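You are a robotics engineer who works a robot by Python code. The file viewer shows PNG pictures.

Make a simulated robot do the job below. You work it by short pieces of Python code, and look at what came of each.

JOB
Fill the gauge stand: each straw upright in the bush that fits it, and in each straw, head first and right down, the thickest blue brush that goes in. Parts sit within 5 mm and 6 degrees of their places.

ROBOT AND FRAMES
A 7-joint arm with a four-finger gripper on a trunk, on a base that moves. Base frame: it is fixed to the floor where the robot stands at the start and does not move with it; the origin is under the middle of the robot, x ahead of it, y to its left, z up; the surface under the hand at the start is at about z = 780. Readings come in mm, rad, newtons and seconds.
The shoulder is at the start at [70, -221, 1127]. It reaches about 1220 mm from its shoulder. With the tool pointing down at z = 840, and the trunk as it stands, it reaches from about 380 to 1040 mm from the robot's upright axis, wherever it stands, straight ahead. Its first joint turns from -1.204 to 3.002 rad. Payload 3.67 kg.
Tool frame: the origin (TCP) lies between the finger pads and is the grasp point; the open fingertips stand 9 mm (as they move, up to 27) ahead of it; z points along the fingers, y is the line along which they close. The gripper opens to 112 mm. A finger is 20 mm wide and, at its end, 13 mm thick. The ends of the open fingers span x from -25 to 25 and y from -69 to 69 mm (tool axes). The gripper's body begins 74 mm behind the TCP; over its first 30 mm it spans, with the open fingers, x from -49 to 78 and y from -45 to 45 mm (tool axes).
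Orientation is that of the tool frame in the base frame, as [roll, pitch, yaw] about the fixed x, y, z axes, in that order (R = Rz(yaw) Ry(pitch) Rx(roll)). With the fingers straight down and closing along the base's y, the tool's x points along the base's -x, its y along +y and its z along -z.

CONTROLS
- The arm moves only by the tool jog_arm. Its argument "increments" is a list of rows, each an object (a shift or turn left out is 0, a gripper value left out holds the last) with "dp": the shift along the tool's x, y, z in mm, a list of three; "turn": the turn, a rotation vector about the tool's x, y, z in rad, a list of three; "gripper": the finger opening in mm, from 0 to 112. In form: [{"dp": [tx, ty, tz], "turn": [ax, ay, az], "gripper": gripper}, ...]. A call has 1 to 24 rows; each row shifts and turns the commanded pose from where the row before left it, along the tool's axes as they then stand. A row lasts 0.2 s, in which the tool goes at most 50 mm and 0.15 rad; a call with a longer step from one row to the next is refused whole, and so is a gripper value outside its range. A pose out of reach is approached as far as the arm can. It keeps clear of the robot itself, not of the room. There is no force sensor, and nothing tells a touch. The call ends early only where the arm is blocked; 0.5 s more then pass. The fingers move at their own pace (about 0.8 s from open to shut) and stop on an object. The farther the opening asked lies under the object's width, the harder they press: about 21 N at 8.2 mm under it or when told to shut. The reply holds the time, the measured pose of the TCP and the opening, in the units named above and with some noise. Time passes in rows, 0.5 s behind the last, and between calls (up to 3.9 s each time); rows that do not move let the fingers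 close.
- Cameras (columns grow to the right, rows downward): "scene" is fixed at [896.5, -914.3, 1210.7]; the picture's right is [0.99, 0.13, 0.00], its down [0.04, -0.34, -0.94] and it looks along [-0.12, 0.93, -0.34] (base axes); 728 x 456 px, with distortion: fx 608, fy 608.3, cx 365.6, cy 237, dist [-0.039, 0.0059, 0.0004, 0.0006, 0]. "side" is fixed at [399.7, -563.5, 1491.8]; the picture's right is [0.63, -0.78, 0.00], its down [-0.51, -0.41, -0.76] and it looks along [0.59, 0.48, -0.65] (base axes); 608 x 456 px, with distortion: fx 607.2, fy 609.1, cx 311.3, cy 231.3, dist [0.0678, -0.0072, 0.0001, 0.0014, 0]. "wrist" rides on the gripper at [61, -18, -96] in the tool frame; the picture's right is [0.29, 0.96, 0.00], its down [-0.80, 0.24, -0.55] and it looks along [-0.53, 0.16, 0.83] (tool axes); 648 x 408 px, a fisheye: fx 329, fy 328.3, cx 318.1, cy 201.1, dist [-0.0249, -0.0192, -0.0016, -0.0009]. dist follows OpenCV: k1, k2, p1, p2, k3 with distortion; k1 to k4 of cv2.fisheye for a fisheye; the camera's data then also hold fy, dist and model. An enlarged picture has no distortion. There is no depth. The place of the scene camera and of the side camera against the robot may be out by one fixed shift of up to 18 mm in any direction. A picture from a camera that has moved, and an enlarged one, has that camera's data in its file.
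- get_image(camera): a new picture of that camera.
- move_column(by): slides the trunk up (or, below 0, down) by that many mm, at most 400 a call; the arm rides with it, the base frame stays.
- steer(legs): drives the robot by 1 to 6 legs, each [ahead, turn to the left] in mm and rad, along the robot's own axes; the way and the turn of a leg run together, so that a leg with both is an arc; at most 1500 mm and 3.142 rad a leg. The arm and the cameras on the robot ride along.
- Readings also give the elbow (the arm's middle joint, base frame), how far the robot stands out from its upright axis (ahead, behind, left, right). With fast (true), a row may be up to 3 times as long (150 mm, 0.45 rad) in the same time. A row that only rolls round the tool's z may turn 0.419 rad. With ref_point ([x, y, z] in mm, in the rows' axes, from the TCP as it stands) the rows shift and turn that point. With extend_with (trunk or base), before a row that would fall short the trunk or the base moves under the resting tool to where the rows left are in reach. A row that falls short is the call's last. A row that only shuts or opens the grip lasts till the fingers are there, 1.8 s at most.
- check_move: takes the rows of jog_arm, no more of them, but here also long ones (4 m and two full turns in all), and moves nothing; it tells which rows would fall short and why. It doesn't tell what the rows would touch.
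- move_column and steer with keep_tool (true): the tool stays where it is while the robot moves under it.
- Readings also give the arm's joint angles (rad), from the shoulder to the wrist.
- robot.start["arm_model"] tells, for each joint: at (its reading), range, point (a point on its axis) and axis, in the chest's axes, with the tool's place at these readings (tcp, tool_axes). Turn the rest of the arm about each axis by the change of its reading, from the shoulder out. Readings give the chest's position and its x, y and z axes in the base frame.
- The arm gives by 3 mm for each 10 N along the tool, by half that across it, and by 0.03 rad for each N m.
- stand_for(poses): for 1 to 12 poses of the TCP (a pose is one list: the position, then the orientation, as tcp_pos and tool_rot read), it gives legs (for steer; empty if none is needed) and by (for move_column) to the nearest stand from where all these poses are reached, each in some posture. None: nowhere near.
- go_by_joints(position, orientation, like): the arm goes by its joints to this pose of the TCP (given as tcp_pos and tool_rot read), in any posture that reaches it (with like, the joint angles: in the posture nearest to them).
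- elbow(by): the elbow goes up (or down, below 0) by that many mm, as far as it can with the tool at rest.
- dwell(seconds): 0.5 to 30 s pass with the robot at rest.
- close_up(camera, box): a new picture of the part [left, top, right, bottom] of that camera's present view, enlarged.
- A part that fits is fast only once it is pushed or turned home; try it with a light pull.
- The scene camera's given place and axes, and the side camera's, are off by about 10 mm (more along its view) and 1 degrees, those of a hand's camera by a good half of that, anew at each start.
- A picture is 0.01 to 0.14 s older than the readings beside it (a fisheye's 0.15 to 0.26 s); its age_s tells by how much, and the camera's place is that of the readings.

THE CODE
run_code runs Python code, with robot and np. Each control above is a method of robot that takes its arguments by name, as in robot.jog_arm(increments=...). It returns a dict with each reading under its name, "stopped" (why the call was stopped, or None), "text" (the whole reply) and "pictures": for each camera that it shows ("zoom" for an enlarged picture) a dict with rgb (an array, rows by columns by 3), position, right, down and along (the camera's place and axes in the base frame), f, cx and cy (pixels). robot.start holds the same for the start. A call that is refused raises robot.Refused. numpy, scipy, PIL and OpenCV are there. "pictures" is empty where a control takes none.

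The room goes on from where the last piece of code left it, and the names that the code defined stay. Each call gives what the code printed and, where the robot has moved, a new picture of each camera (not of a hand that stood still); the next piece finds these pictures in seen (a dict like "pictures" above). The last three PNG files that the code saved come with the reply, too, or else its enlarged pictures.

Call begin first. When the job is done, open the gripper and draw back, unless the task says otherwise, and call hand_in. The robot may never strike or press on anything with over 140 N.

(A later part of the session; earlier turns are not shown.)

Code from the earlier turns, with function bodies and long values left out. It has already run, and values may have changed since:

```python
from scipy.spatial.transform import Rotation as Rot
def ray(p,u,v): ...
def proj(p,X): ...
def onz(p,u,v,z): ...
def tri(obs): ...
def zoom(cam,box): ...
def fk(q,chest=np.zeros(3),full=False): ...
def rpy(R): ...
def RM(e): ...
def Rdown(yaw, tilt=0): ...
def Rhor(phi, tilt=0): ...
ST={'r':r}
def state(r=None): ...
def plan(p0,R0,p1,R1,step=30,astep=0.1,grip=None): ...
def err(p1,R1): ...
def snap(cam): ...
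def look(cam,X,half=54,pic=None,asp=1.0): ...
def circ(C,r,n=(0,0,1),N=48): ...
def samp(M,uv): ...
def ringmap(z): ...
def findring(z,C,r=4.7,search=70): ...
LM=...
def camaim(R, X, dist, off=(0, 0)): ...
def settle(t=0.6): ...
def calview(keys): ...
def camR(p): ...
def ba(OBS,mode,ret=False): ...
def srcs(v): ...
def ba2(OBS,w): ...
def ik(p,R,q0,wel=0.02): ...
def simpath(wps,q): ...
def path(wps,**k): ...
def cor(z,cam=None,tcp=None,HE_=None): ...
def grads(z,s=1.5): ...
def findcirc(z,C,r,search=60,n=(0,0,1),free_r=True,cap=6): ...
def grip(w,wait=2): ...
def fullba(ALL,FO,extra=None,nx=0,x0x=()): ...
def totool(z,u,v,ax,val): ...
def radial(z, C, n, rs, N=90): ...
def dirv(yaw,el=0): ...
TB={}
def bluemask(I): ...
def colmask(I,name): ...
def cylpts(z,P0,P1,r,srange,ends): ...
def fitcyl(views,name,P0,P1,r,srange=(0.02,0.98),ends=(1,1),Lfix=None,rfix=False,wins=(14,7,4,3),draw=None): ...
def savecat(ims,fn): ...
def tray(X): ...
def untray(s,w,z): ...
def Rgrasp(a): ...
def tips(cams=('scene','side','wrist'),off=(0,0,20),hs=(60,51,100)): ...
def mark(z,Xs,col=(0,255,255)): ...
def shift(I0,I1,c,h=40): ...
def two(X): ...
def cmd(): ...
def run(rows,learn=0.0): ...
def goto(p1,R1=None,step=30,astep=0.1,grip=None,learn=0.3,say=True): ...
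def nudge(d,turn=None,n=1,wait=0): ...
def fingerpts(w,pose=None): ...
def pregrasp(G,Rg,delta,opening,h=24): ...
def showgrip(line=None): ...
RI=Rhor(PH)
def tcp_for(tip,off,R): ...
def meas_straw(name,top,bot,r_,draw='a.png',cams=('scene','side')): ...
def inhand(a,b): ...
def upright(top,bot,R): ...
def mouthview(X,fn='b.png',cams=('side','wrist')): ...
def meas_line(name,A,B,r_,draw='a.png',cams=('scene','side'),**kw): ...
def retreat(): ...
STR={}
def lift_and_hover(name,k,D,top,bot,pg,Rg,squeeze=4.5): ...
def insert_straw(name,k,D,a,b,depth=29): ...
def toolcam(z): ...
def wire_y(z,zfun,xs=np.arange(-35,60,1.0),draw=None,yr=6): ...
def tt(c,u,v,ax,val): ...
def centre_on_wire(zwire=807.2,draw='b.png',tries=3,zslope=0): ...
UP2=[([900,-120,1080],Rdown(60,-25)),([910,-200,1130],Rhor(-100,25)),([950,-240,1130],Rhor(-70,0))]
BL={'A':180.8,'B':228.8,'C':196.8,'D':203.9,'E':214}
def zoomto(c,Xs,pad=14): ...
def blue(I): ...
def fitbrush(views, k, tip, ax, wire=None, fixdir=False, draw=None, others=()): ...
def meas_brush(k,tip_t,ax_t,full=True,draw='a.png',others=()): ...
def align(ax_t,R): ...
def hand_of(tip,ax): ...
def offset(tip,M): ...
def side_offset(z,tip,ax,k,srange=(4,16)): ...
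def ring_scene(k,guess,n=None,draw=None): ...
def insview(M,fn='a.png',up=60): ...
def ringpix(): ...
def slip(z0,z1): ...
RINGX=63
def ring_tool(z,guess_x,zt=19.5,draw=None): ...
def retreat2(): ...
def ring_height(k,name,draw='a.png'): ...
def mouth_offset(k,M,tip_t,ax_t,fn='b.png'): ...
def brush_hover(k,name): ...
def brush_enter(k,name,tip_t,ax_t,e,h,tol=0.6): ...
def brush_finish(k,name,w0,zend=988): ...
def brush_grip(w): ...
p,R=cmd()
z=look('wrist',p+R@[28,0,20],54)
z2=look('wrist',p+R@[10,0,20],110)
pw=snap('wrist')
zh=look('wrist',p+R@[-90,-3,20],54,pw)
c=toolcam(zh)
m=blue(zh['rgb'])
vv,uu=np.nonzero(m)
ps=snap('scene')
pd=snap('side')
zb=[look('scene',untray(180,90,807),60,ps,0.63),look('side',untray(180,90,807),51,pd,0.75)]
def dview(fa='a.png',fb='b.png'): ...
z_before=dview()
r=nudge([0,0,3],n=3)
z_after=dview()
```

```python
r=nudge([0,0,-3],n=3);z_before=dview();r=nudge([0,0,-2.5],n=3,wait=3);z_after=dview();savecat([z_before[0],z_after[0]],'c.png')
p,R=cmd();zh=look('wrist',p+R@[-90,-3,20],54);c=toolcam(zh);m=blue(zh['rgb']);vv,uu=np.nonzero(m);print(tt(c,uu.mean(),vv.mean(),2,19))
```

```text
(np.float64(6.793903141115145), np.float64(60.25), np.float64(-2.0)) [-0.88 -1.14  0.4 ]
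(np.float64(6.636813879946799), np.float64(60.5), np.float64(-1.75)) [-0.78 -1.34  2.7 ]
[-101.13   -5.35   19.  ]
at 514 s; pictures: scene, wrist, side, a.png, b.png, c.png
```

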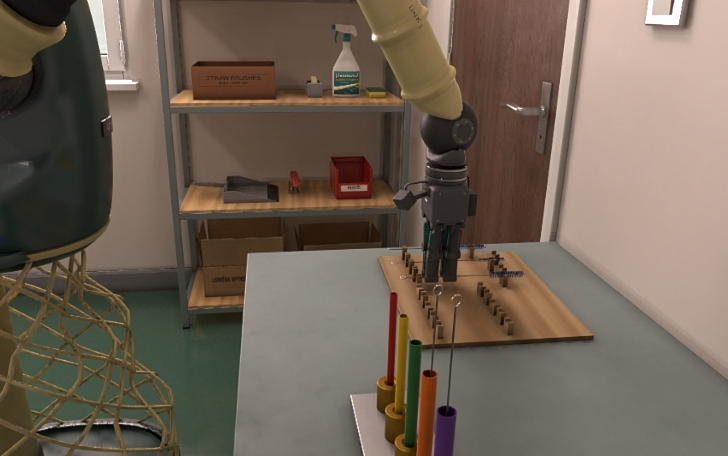

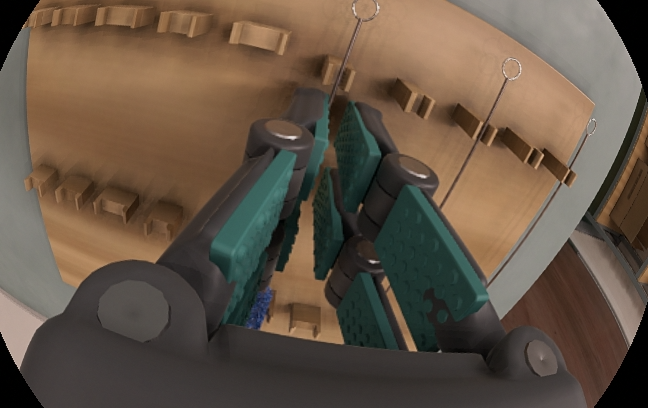

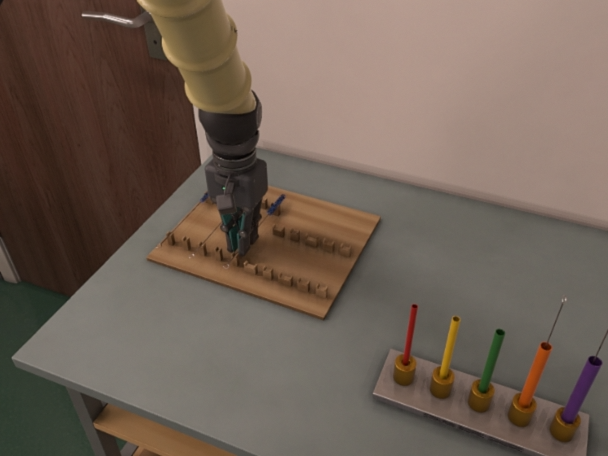

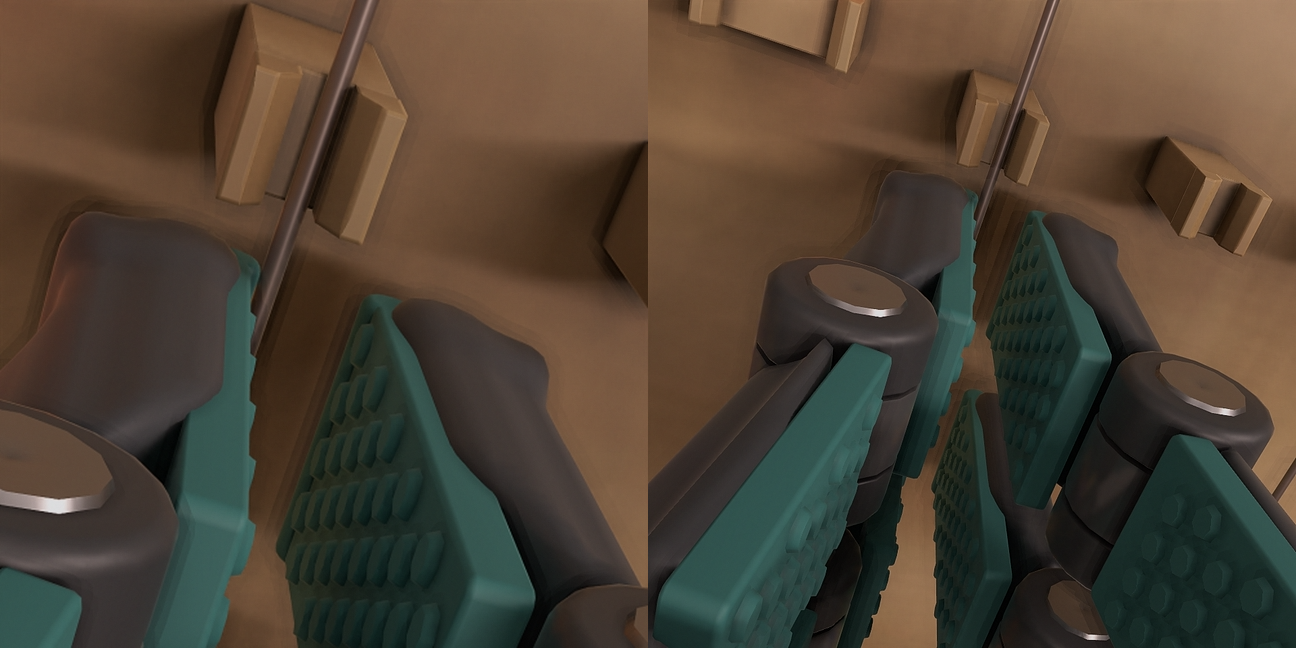

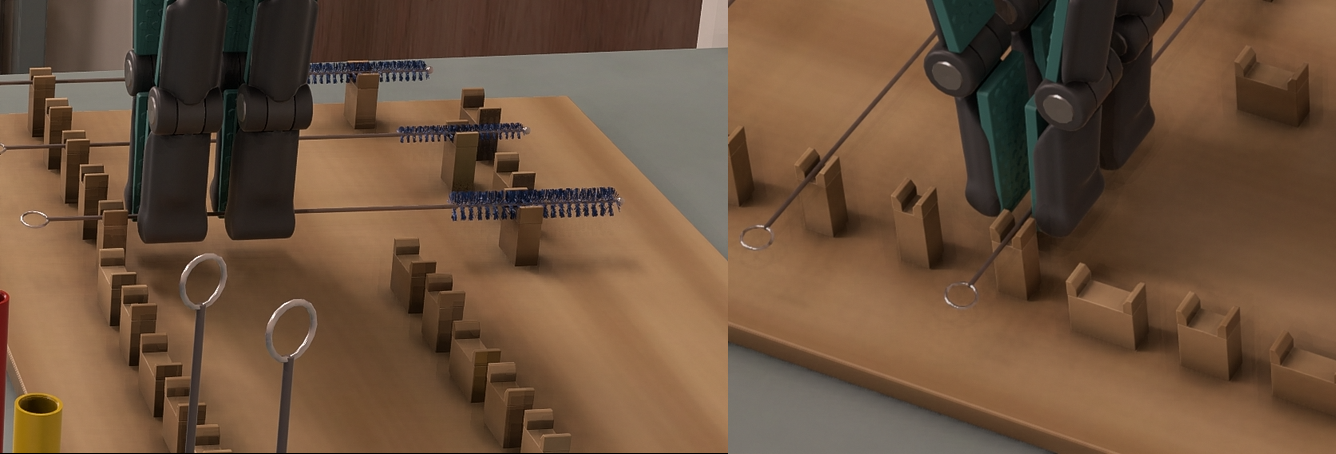

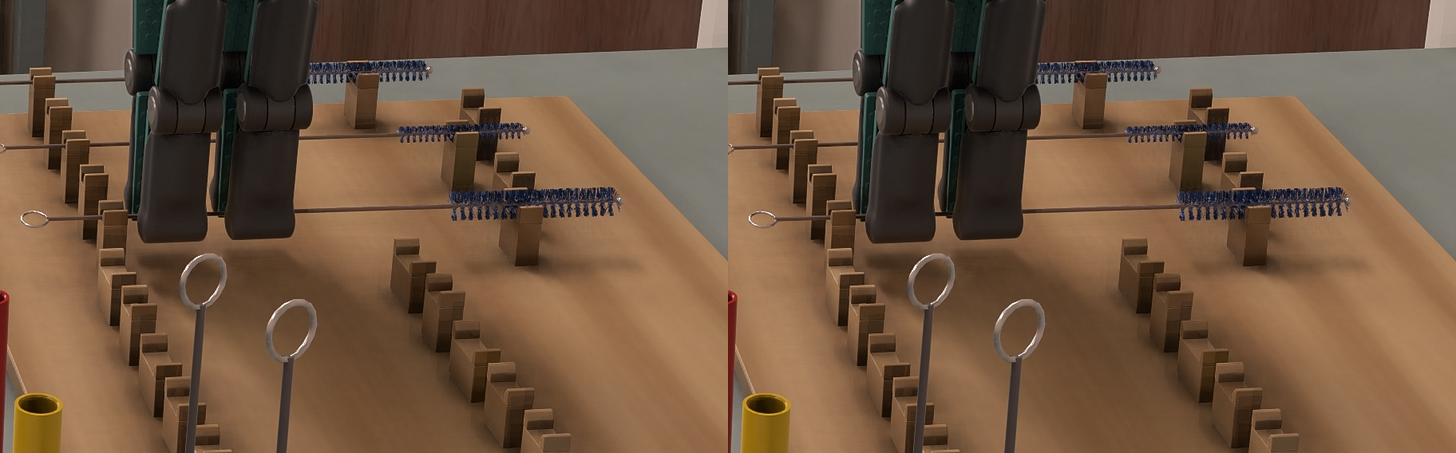

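```python
r=grip(13,2);print(r['grip_width']);z1_=dview()
r=grip(19,2);print(r['grip_width']);z2_=dview();savecat([z1_[0],z2_[0]],'c.png')
```

```text
12.6
(np.float64(6.989746008553957), np.float64(60.5), np.float64(-2.75)) [-0.88 -1.34 -0.2 ]
18.3
(np.float64(6.7094597084187555), np.float64(60.75), np.float64(-2.5)) [-0.78 -1.44 -0.3 ]
at 516 s; pictures: scene, wrist, side, a.png, b.png, c.png
```

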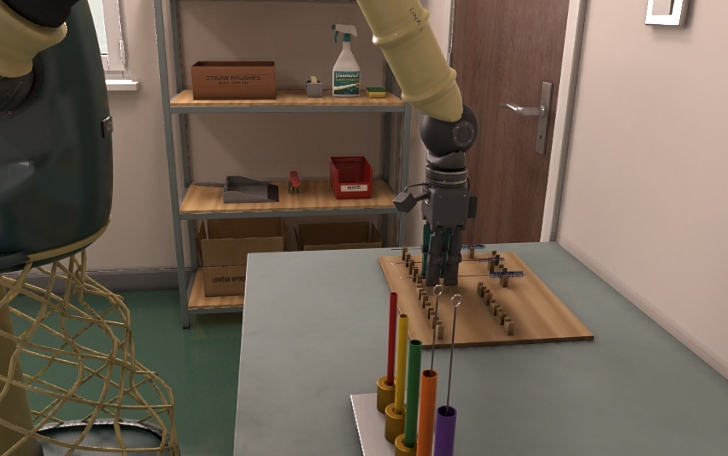

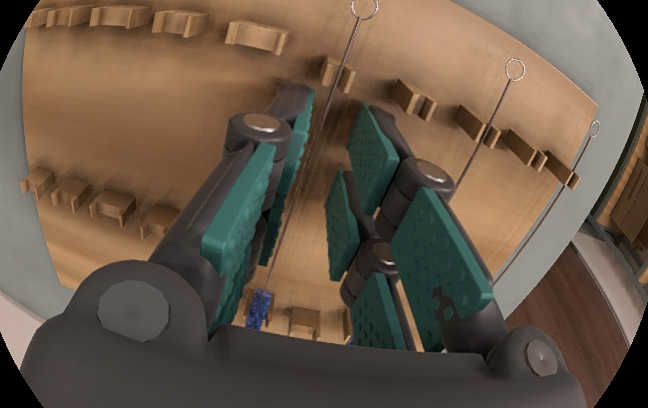

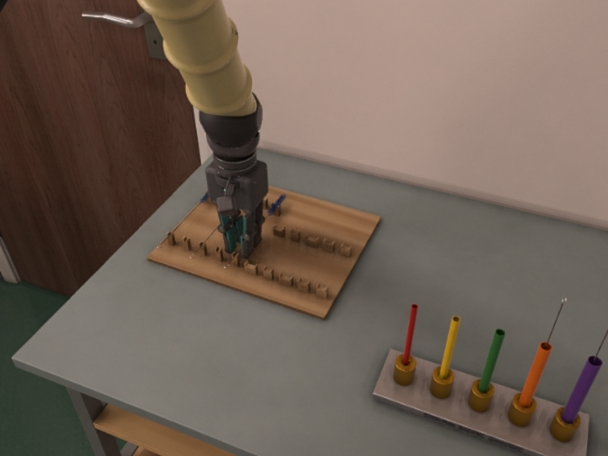

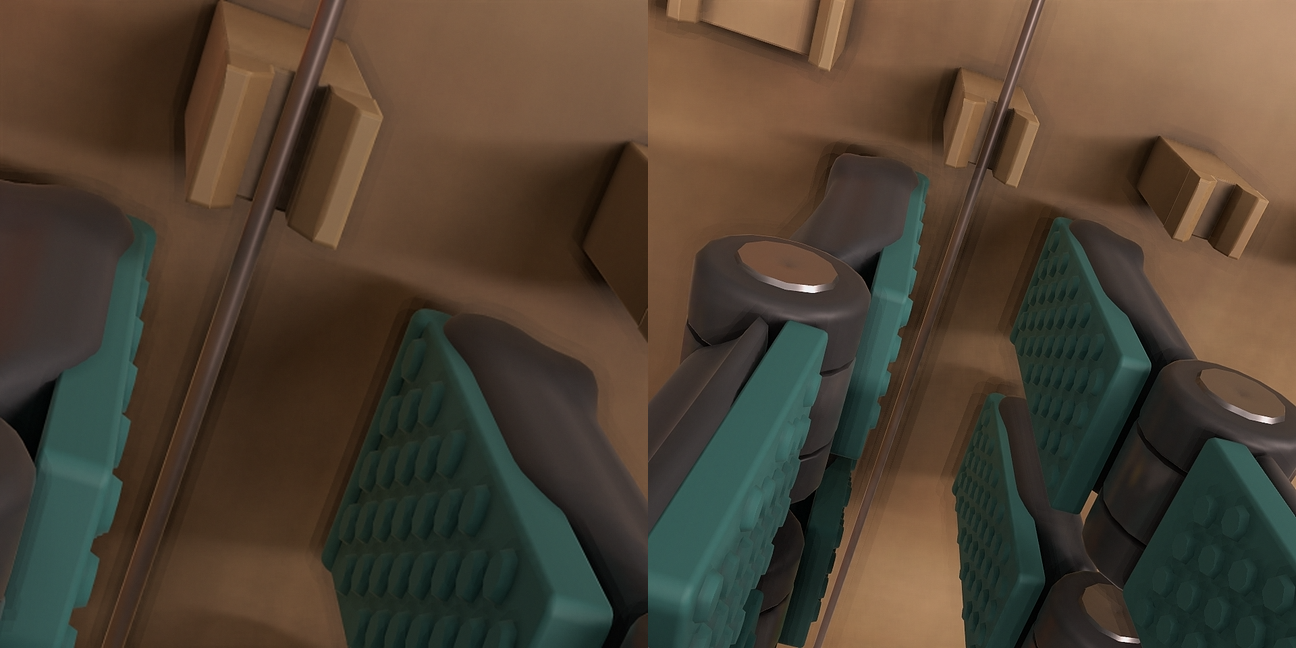

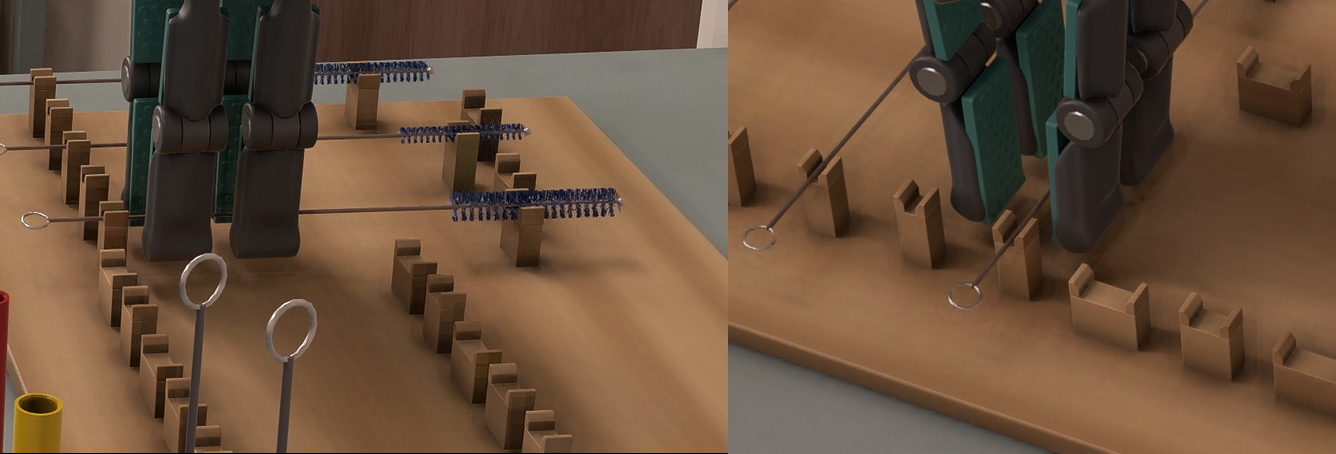

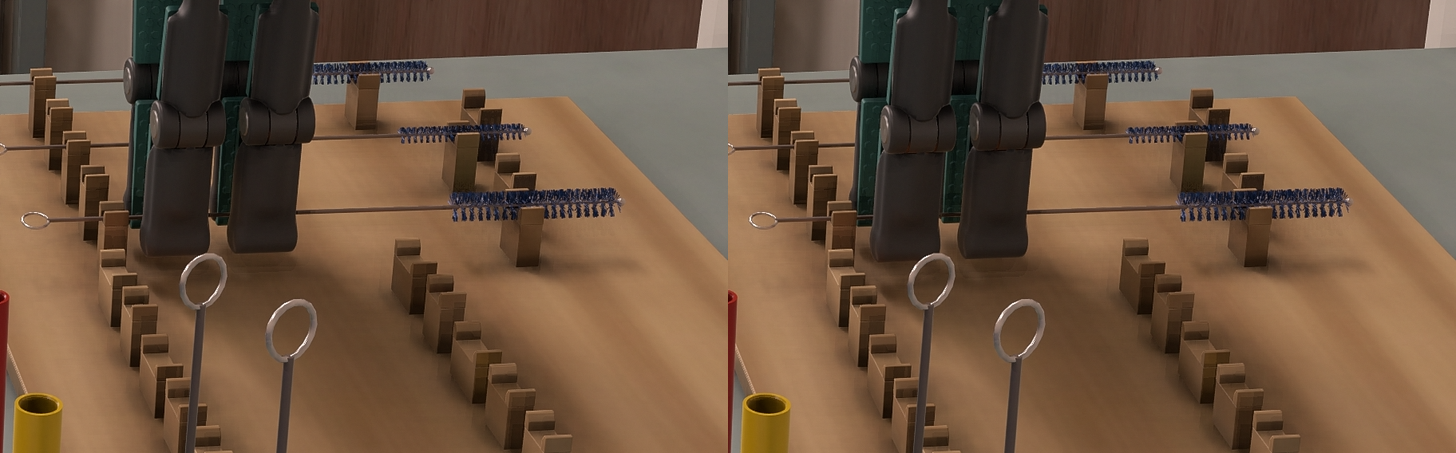

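```python
r=nudge([0,0,0.5]);r=grip(14,1)
z=centre_on_wire(tries=4)
c=toolcam(z)
r=grip(4.5,2);print(r['grip_width']);r=grip(0,2);print(r['grip_width'])
p,R=cmd();z=look('wrist',p+R@[28,0,20],54);z2=look('wrist',p+R@[10,0,20],110);savecat([z,z2],'a.png');print(ring_tool(ringpix(),60,18.5))
```

```text
wire 3.3 -4.5 0.018
Traceback (most recent call last):
  File "code80", line 3, in <module>
    z=centre_on_wire(tries=4)
  File "code52", line 8, in centre_on_wire
    assert s>5
           ^^^
AssertionError
at 517 s; pictures: scene, wrist, side, b.png
```

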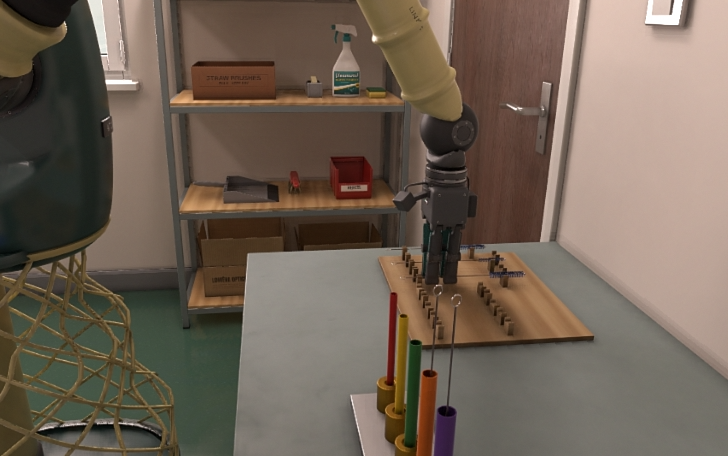

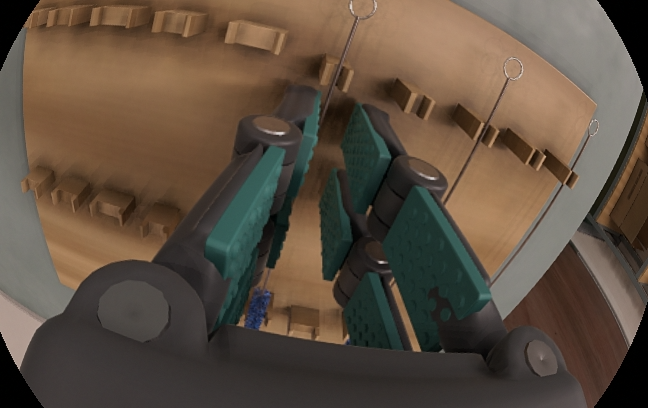

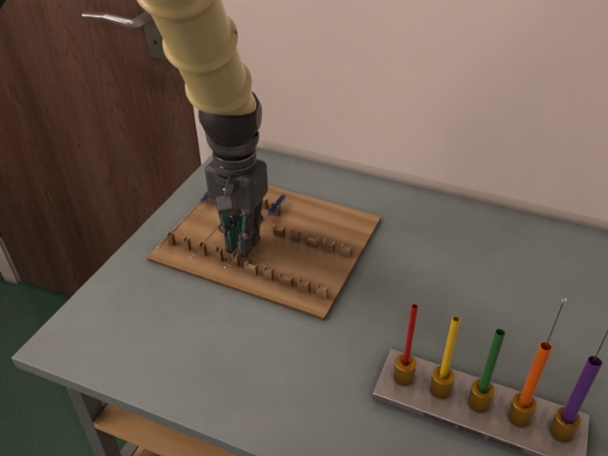

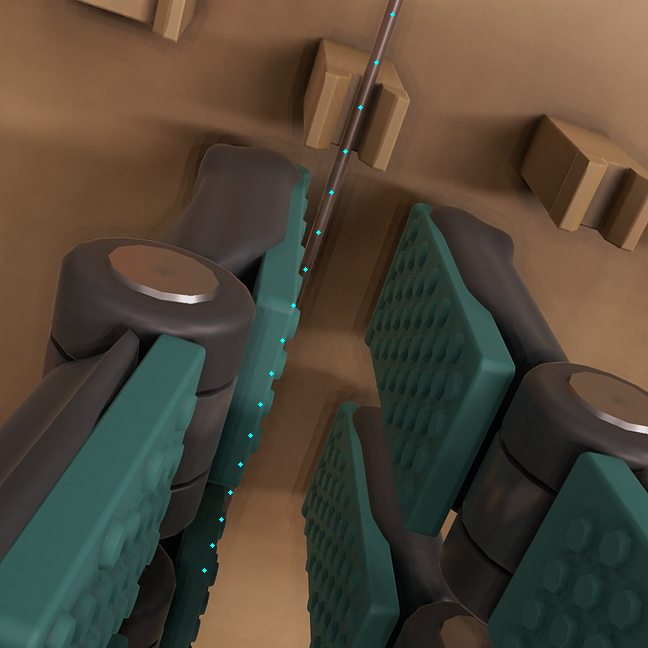

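```python
p,R=cmd();r=goto(p+R@[0,-4.7,0],R@Rot.from_rotvec([0,0,0.016]).as_matrix(),step=2,learn=0);settle()
z=centre_on_wire(tries=4)
r=grip(4.5,2);print(r['grip_width']);r=grip(0,2);print(r['grip_width'])
p,R=cmd();z=look('wrist',p+R@[28,0,20],54);z2=look('wrist',p+R@[10,0,20],110);savecat([z,z2],'a.png');print(ring_tool(ringpix(),60,18.5))
```

```text
at [910.1  -5.9 826.6] err [ 0.91  1.3  -0.9 ] [-0.   -0.12 -0.12] g 13.5 q [ 2.3   0.16  0.1   1.78 -0.35 -0.55  0.26]
wire 9.8 0.3 0.006
5.1
1.3
(np.float64(6.981382400159486), np.float64(60.75), np.float64(0.75))
at 521 s; pictures: scene, wrist, side, b.png, a.png
```

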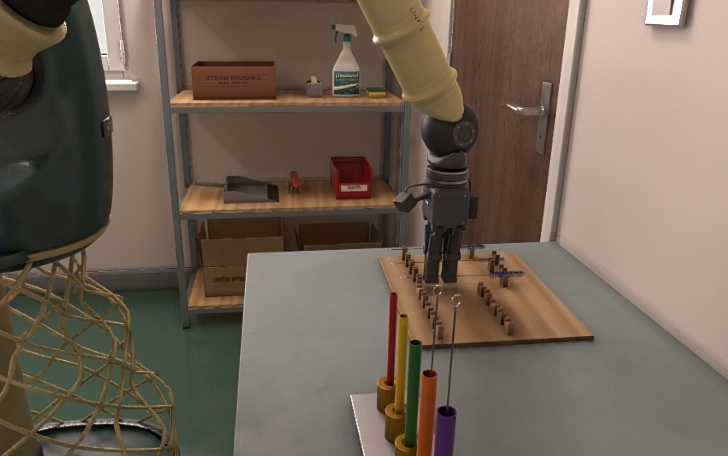

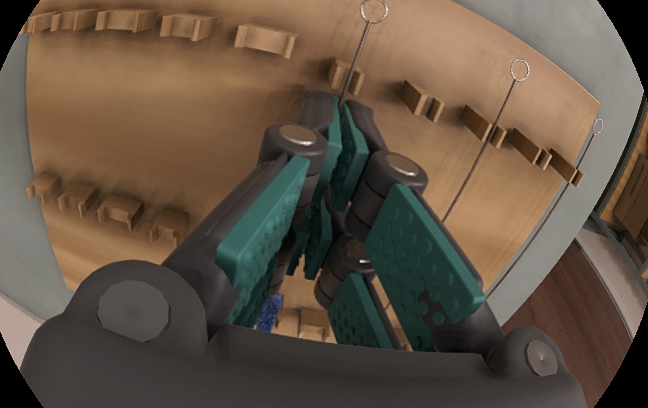

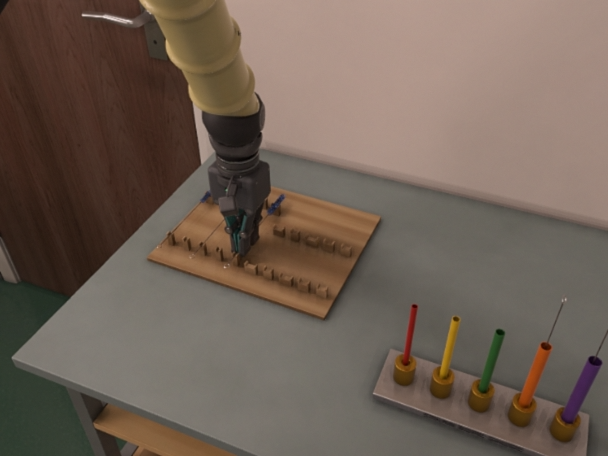

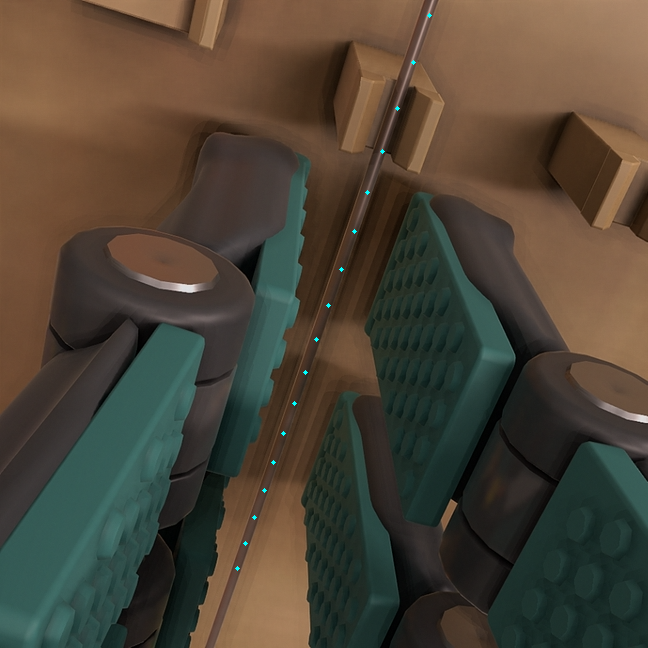

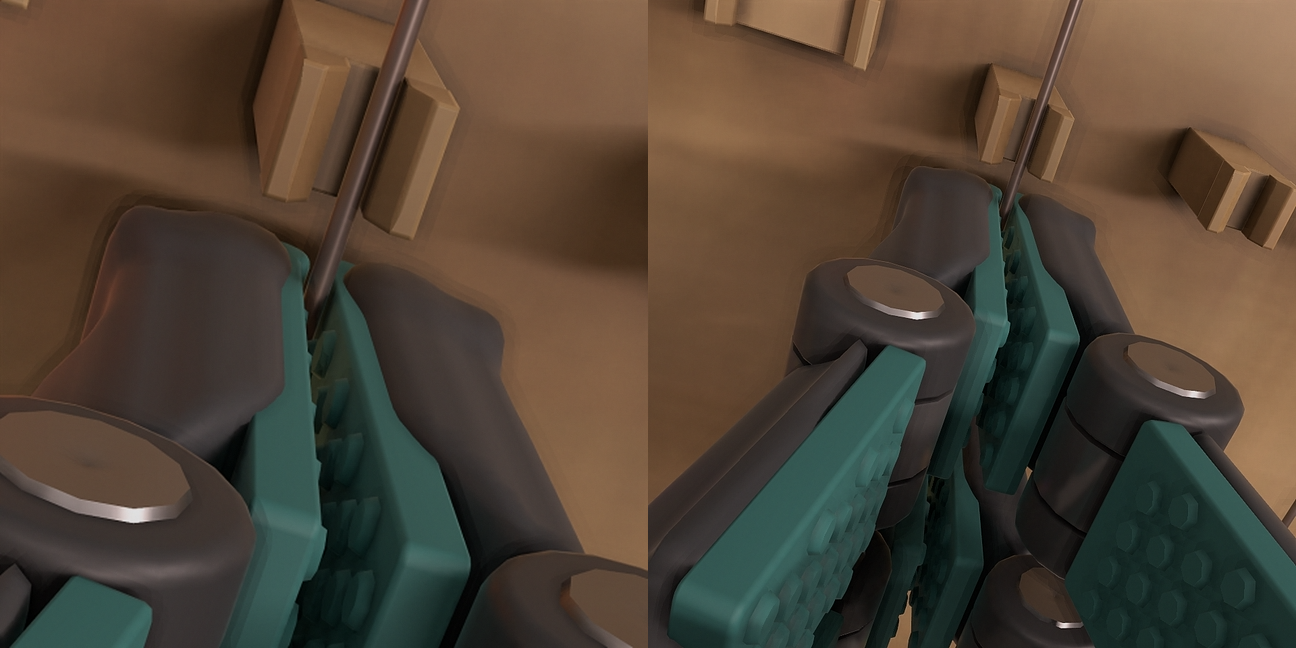

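```python
def brush_hover(k,name):
    assert 0.9<ST['r']['grip_width']<2.2
    goto(cmd()[0]+[0,0,8],None,step=2,learn=0,say=False);goto(cmd()[0]+[0,0,22],None,step=6,learn=0,say=False)
    goto([890,min(cmd()[0][1],20),980],None,step=20,say=False);path(UP2,say=False,astep=0.08)
    L_=BL[k]-RINGX;goto([965,-340,960+L_],RI);settle()
    print('ring',ring_tool(ringpix(),RINGX,18.5),ST['r']['grip_width'])
    tip,ax=meas_brush(k,np.array([-L_,-0.5,18]),np.array([1.,0,0]))
    tip_t,ax_t=hand_of(tip,ax);assert abs(tip_t[0]+L_)<5 and abs(tip_t[1])<4 and abs(tip_t[2]-18)<5
    tip_t=tip_t+ax_t*(-L_-tip_t[0]);R1=align(ax_t,cmd()[1]);M=STR[name][0]
    goto(tcp_for(M+[25,15,45],tip_t,R1),R1,say=False,learn=0);goto(tcp_for(M+[0,0,25],tip_t,R1),R1,step=12,say=False,learn=0)
    goto(tcp_for(M+[0,0,8],tip_t,R1),R1,step=6,learn=0);settle()
    e,h,w=mouth_offset(k,M,tip_t,ax_t)
    return tip_t,ax_t,e,h
RINGX=60.75
tip_t,ax_t,e,h=brush_hover('D','green')
```

```text
at [ 967.7 -339.2 1105.6] err [-2.7  -0.8  -2.45] [ 0.14  0.16 -0.17] g 1.3 q [ 2.48  0.04 -0.31  2.05 -2.15 -1.18 -0.27]
ring (np.float64(7.533771334650294), np.float64(60.5), np.float64(0.5)) 1.3
tip [ 978.39 -352.59  964.77] lean [0.31 0.13] ([9, 11], array([ 0.7, -0.6]), 0.11) | in hand [-139.14   -1.97   17.7 ] [100.    -0.6    0.26]
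at [ 875.7 -428.2 1083.2] err [-1.3   0.28  1.34] [ 0.32  0.24 -0.01] g 1.3 q [ 2.53  0.13 -0.45  2.24 -2.37 -1.26 -0.09]
widths 9.2 9.6 offset [-0.38 -1.01  0.  ] height 8.0
at 538 s; pictures: scene, wrist, side, a.png, b.png
```

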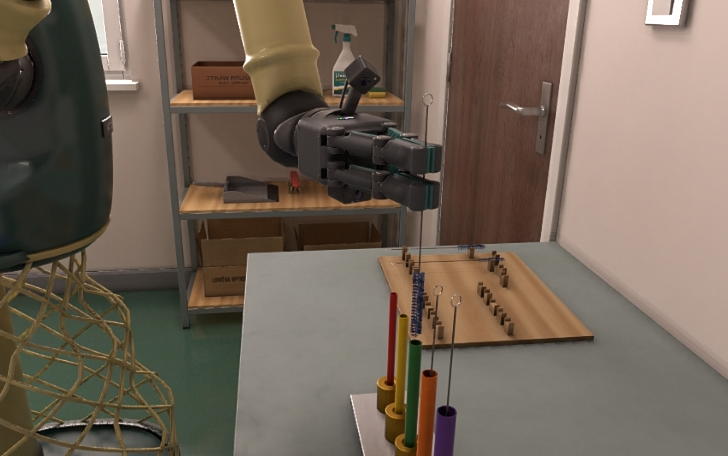

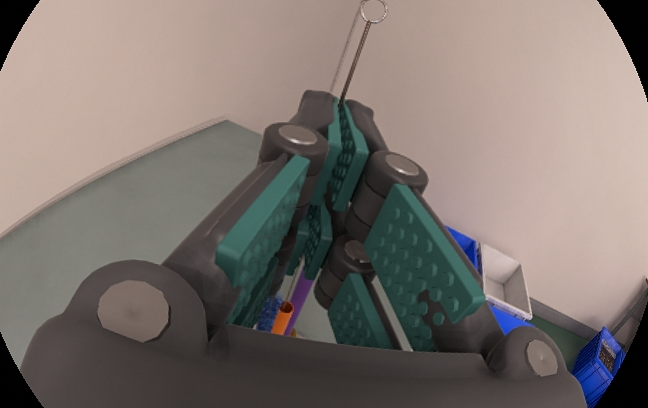

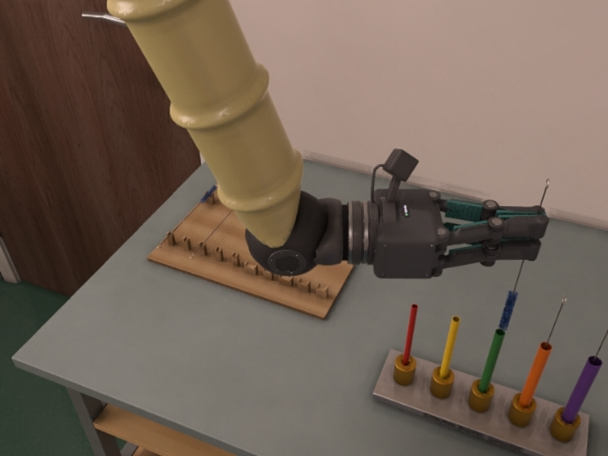

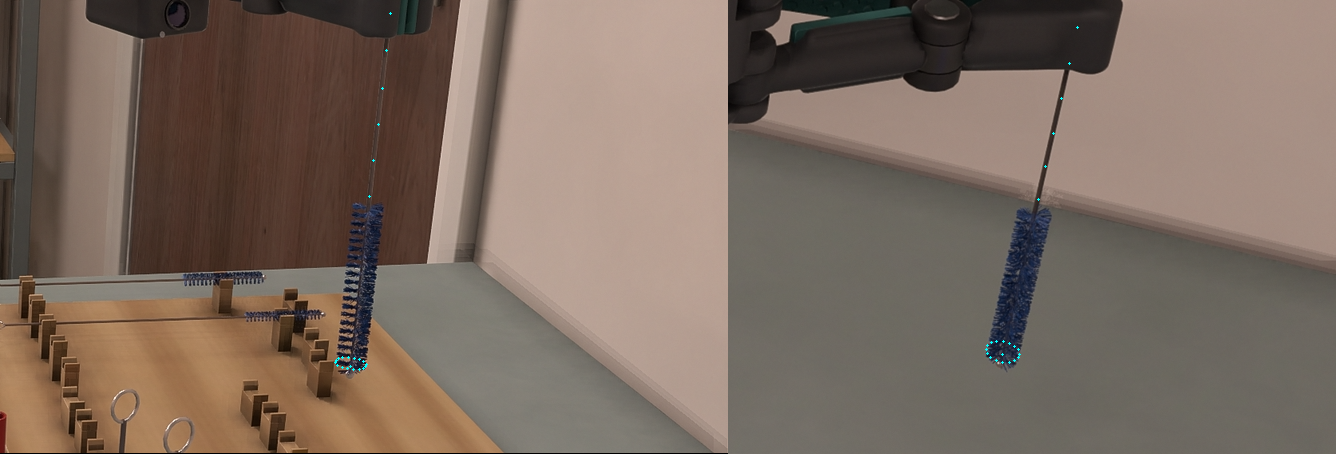

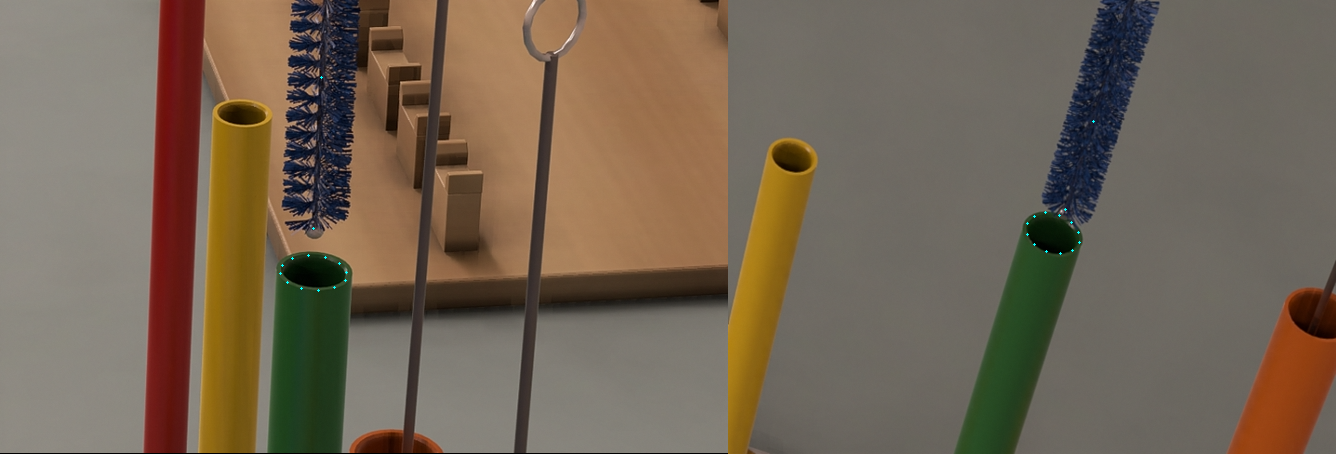

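```python
w0=brush_enter('D','green',tip_t,ax_t,e,h)
```

```text
widths 9.2 9.6 offset [-0.09 -0.43  0.  ] height 5.5
slip px [ 0.01 -0.01] [0.26 0.   0.56]
slip px [ 0.02 -0.02] [-1.44 -0.9  -0.54]
at 544 s; pictures: scene, wrist, side, b.png, a.png
```

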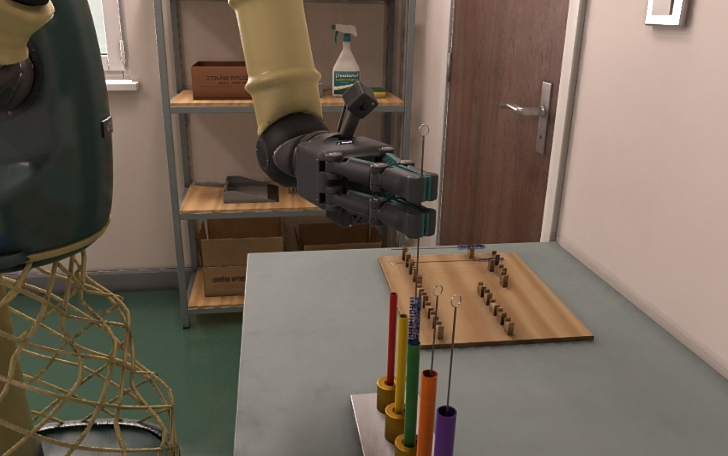

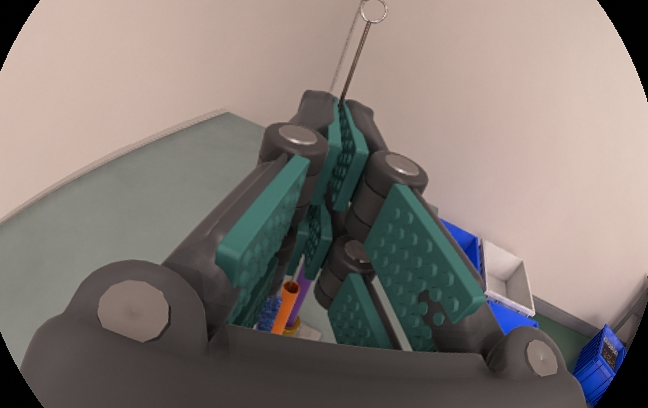

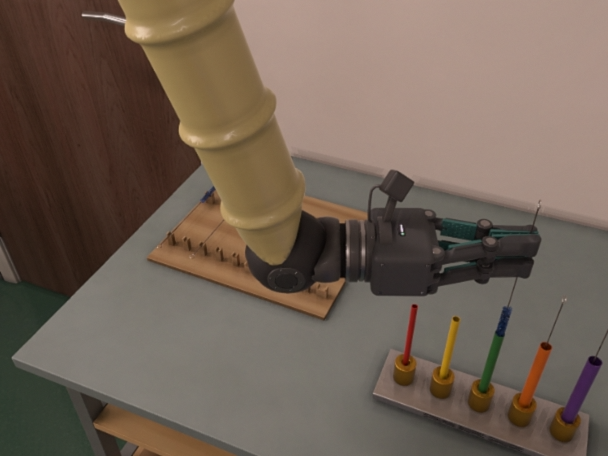

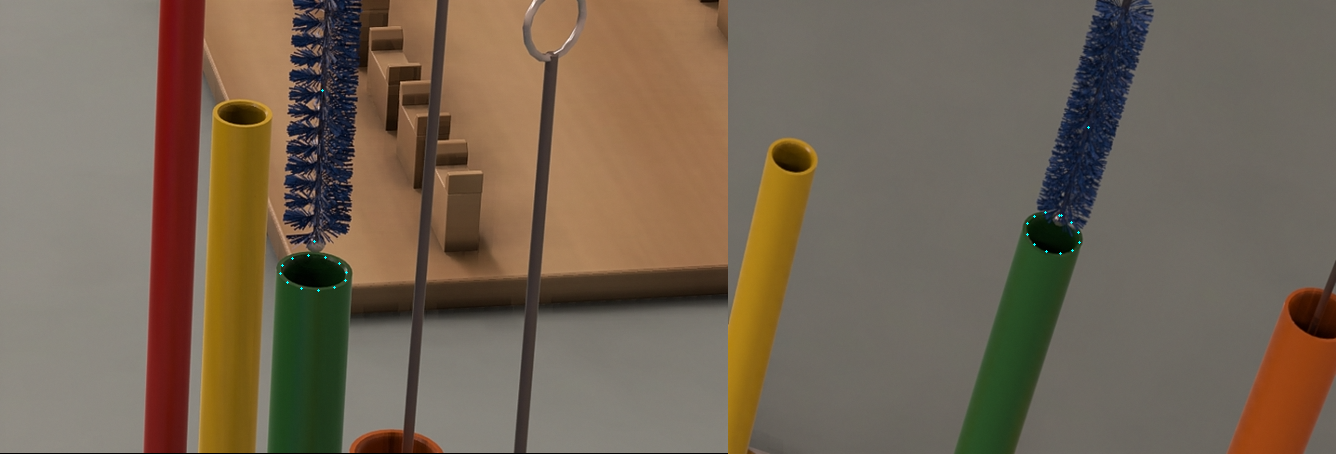

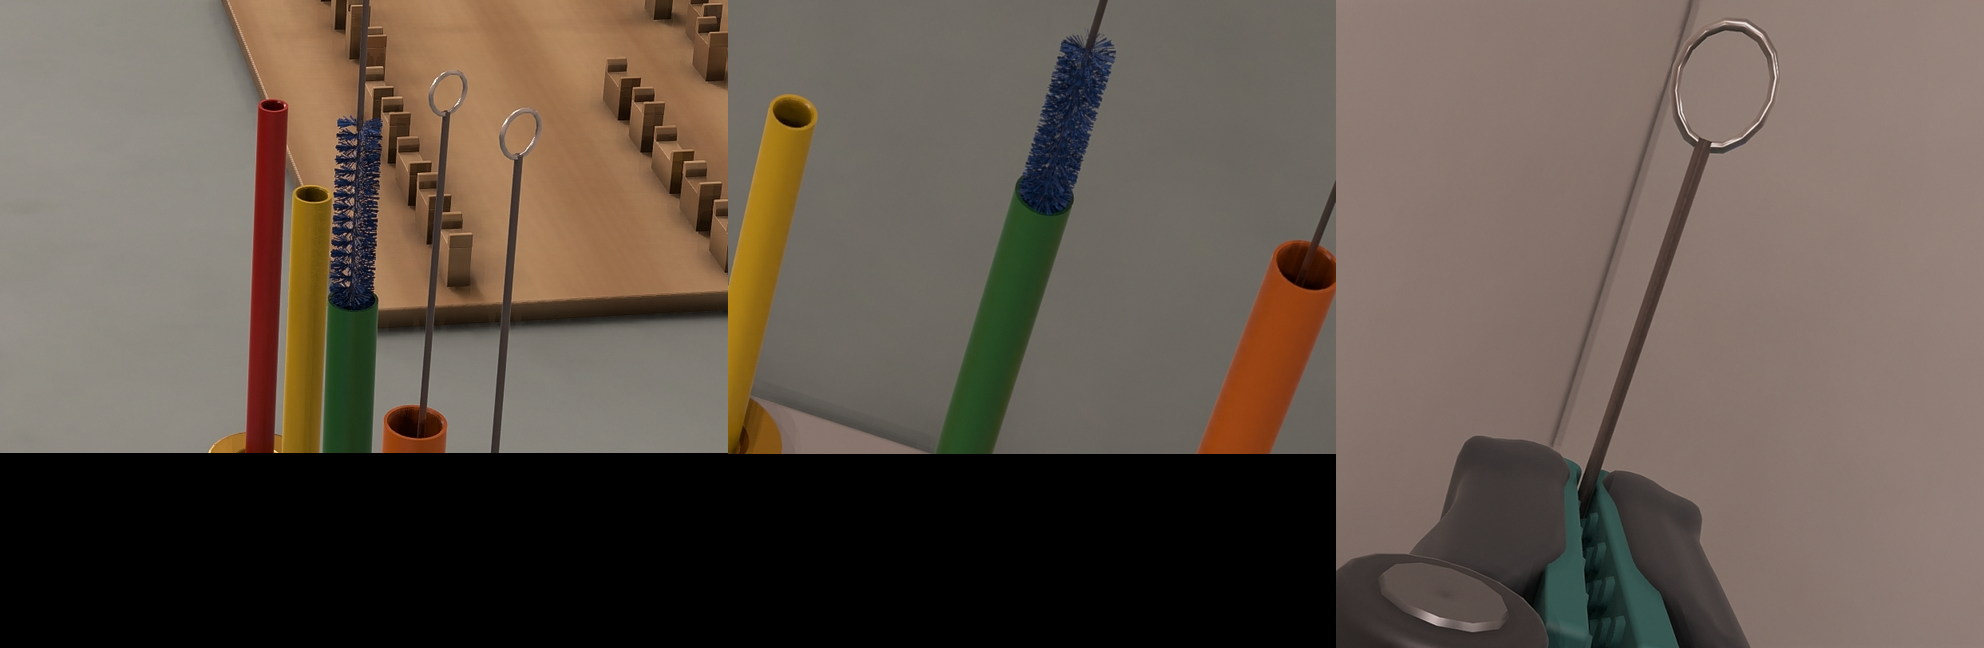

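```python
brush_finish('D','green',w0,zend=986)
```

```text
1031.5 slip px [ 0.03 -0.04]
1001.5 slip px [ 0.05 -0.07]
986.0 slip px [ 0.06 -0.08]
at 554 s; pictures: scene, wrist, side, c.png
```

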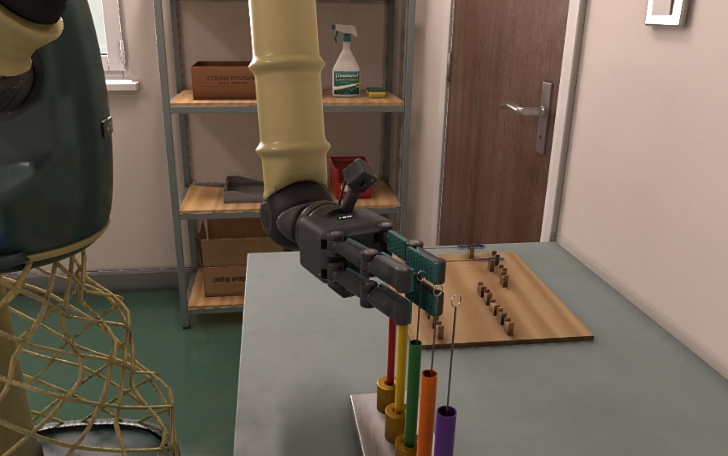

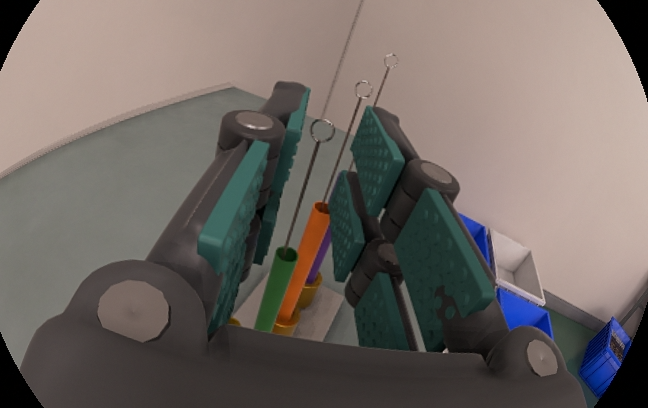

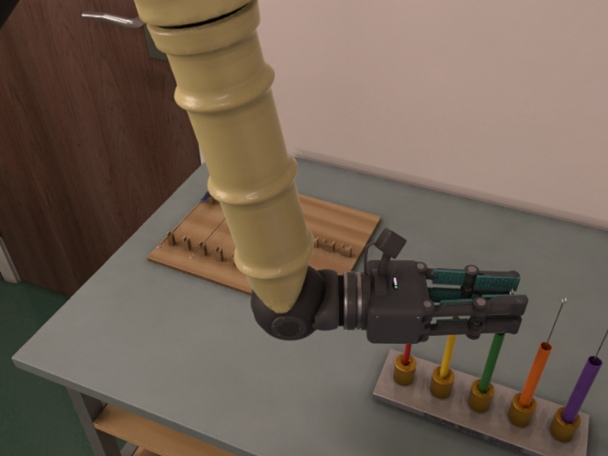

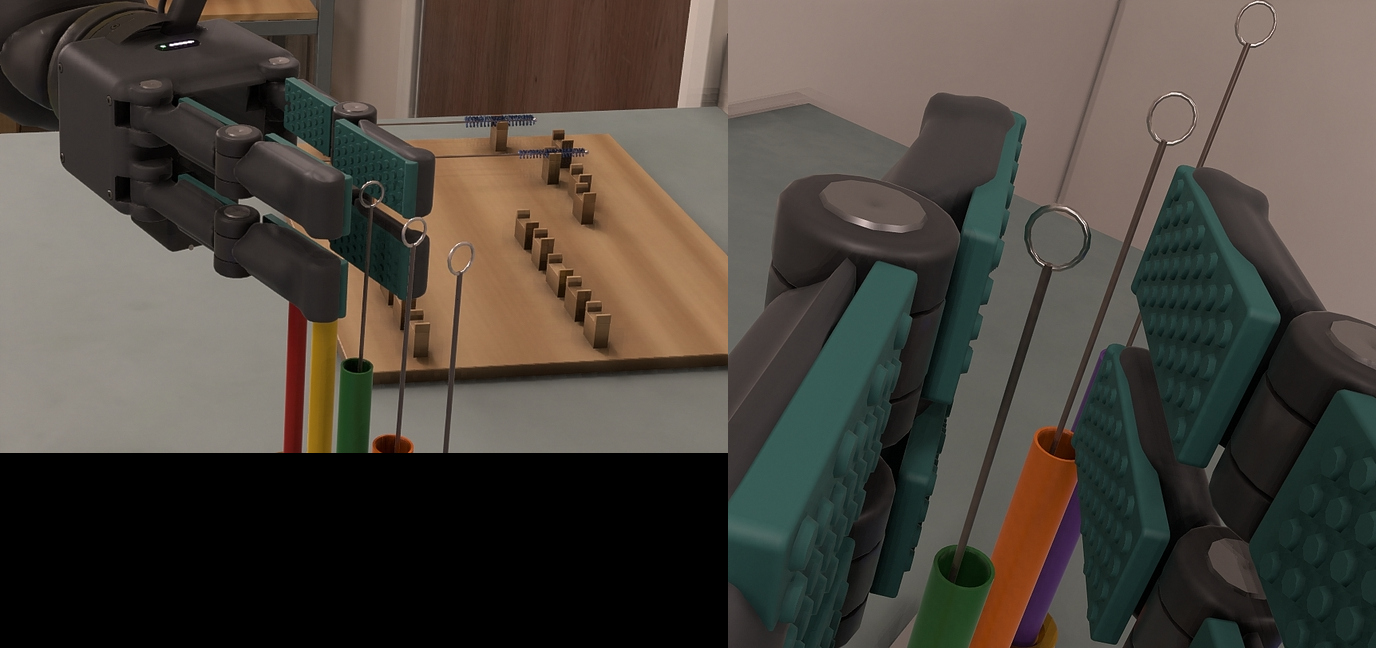

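```python
retreat2();r=path(UP2[::-1],say=False)
X,_=ring_height('D','green')
ps=snap('scene');pd=snap('side')
zr=[look('scene',LM['B'],60,ps,0.63),look('side',LM['B'],51,pd,0.75)];zb=[look('scene',(TB['A']+TB['C'])/2,60,ps,0.63),look('side',(TB['A']+TB['C'])/2,51,pd,0.75)]
RN={}
for k in 'AC':
    o=[(cor(z),*findring(cor(z),LM[k]+[0,-2.5,0],4.3,search=16)[0]) for z in zr];RN[k]=tri(o)[0];print(k,tri(o),tray(RN[k]))
savecat([mark(z,[RN['A'],RN['C']]) for z in zr],'b.png');savecat([mark(z,[TB['A'],TB['C']]) for z in zb],'c.png')
```

```text
D ring [ 886.36 -440.52  989.63] expected [ 887.26 -440.52  998.59] tip above straw bottom -8.956138520748027
A (array([817.06,  99.09, 807.39]), [0.0, 0.0]) [ -5.59 212.54 807.39]
C (array([833.01,  39.43, 807.34]), [0.0, 0.0]) [ -5.79 150.78 807.34]
at 563 s; pictures: scene, wrist, side, a.png, b.png, c.png
```

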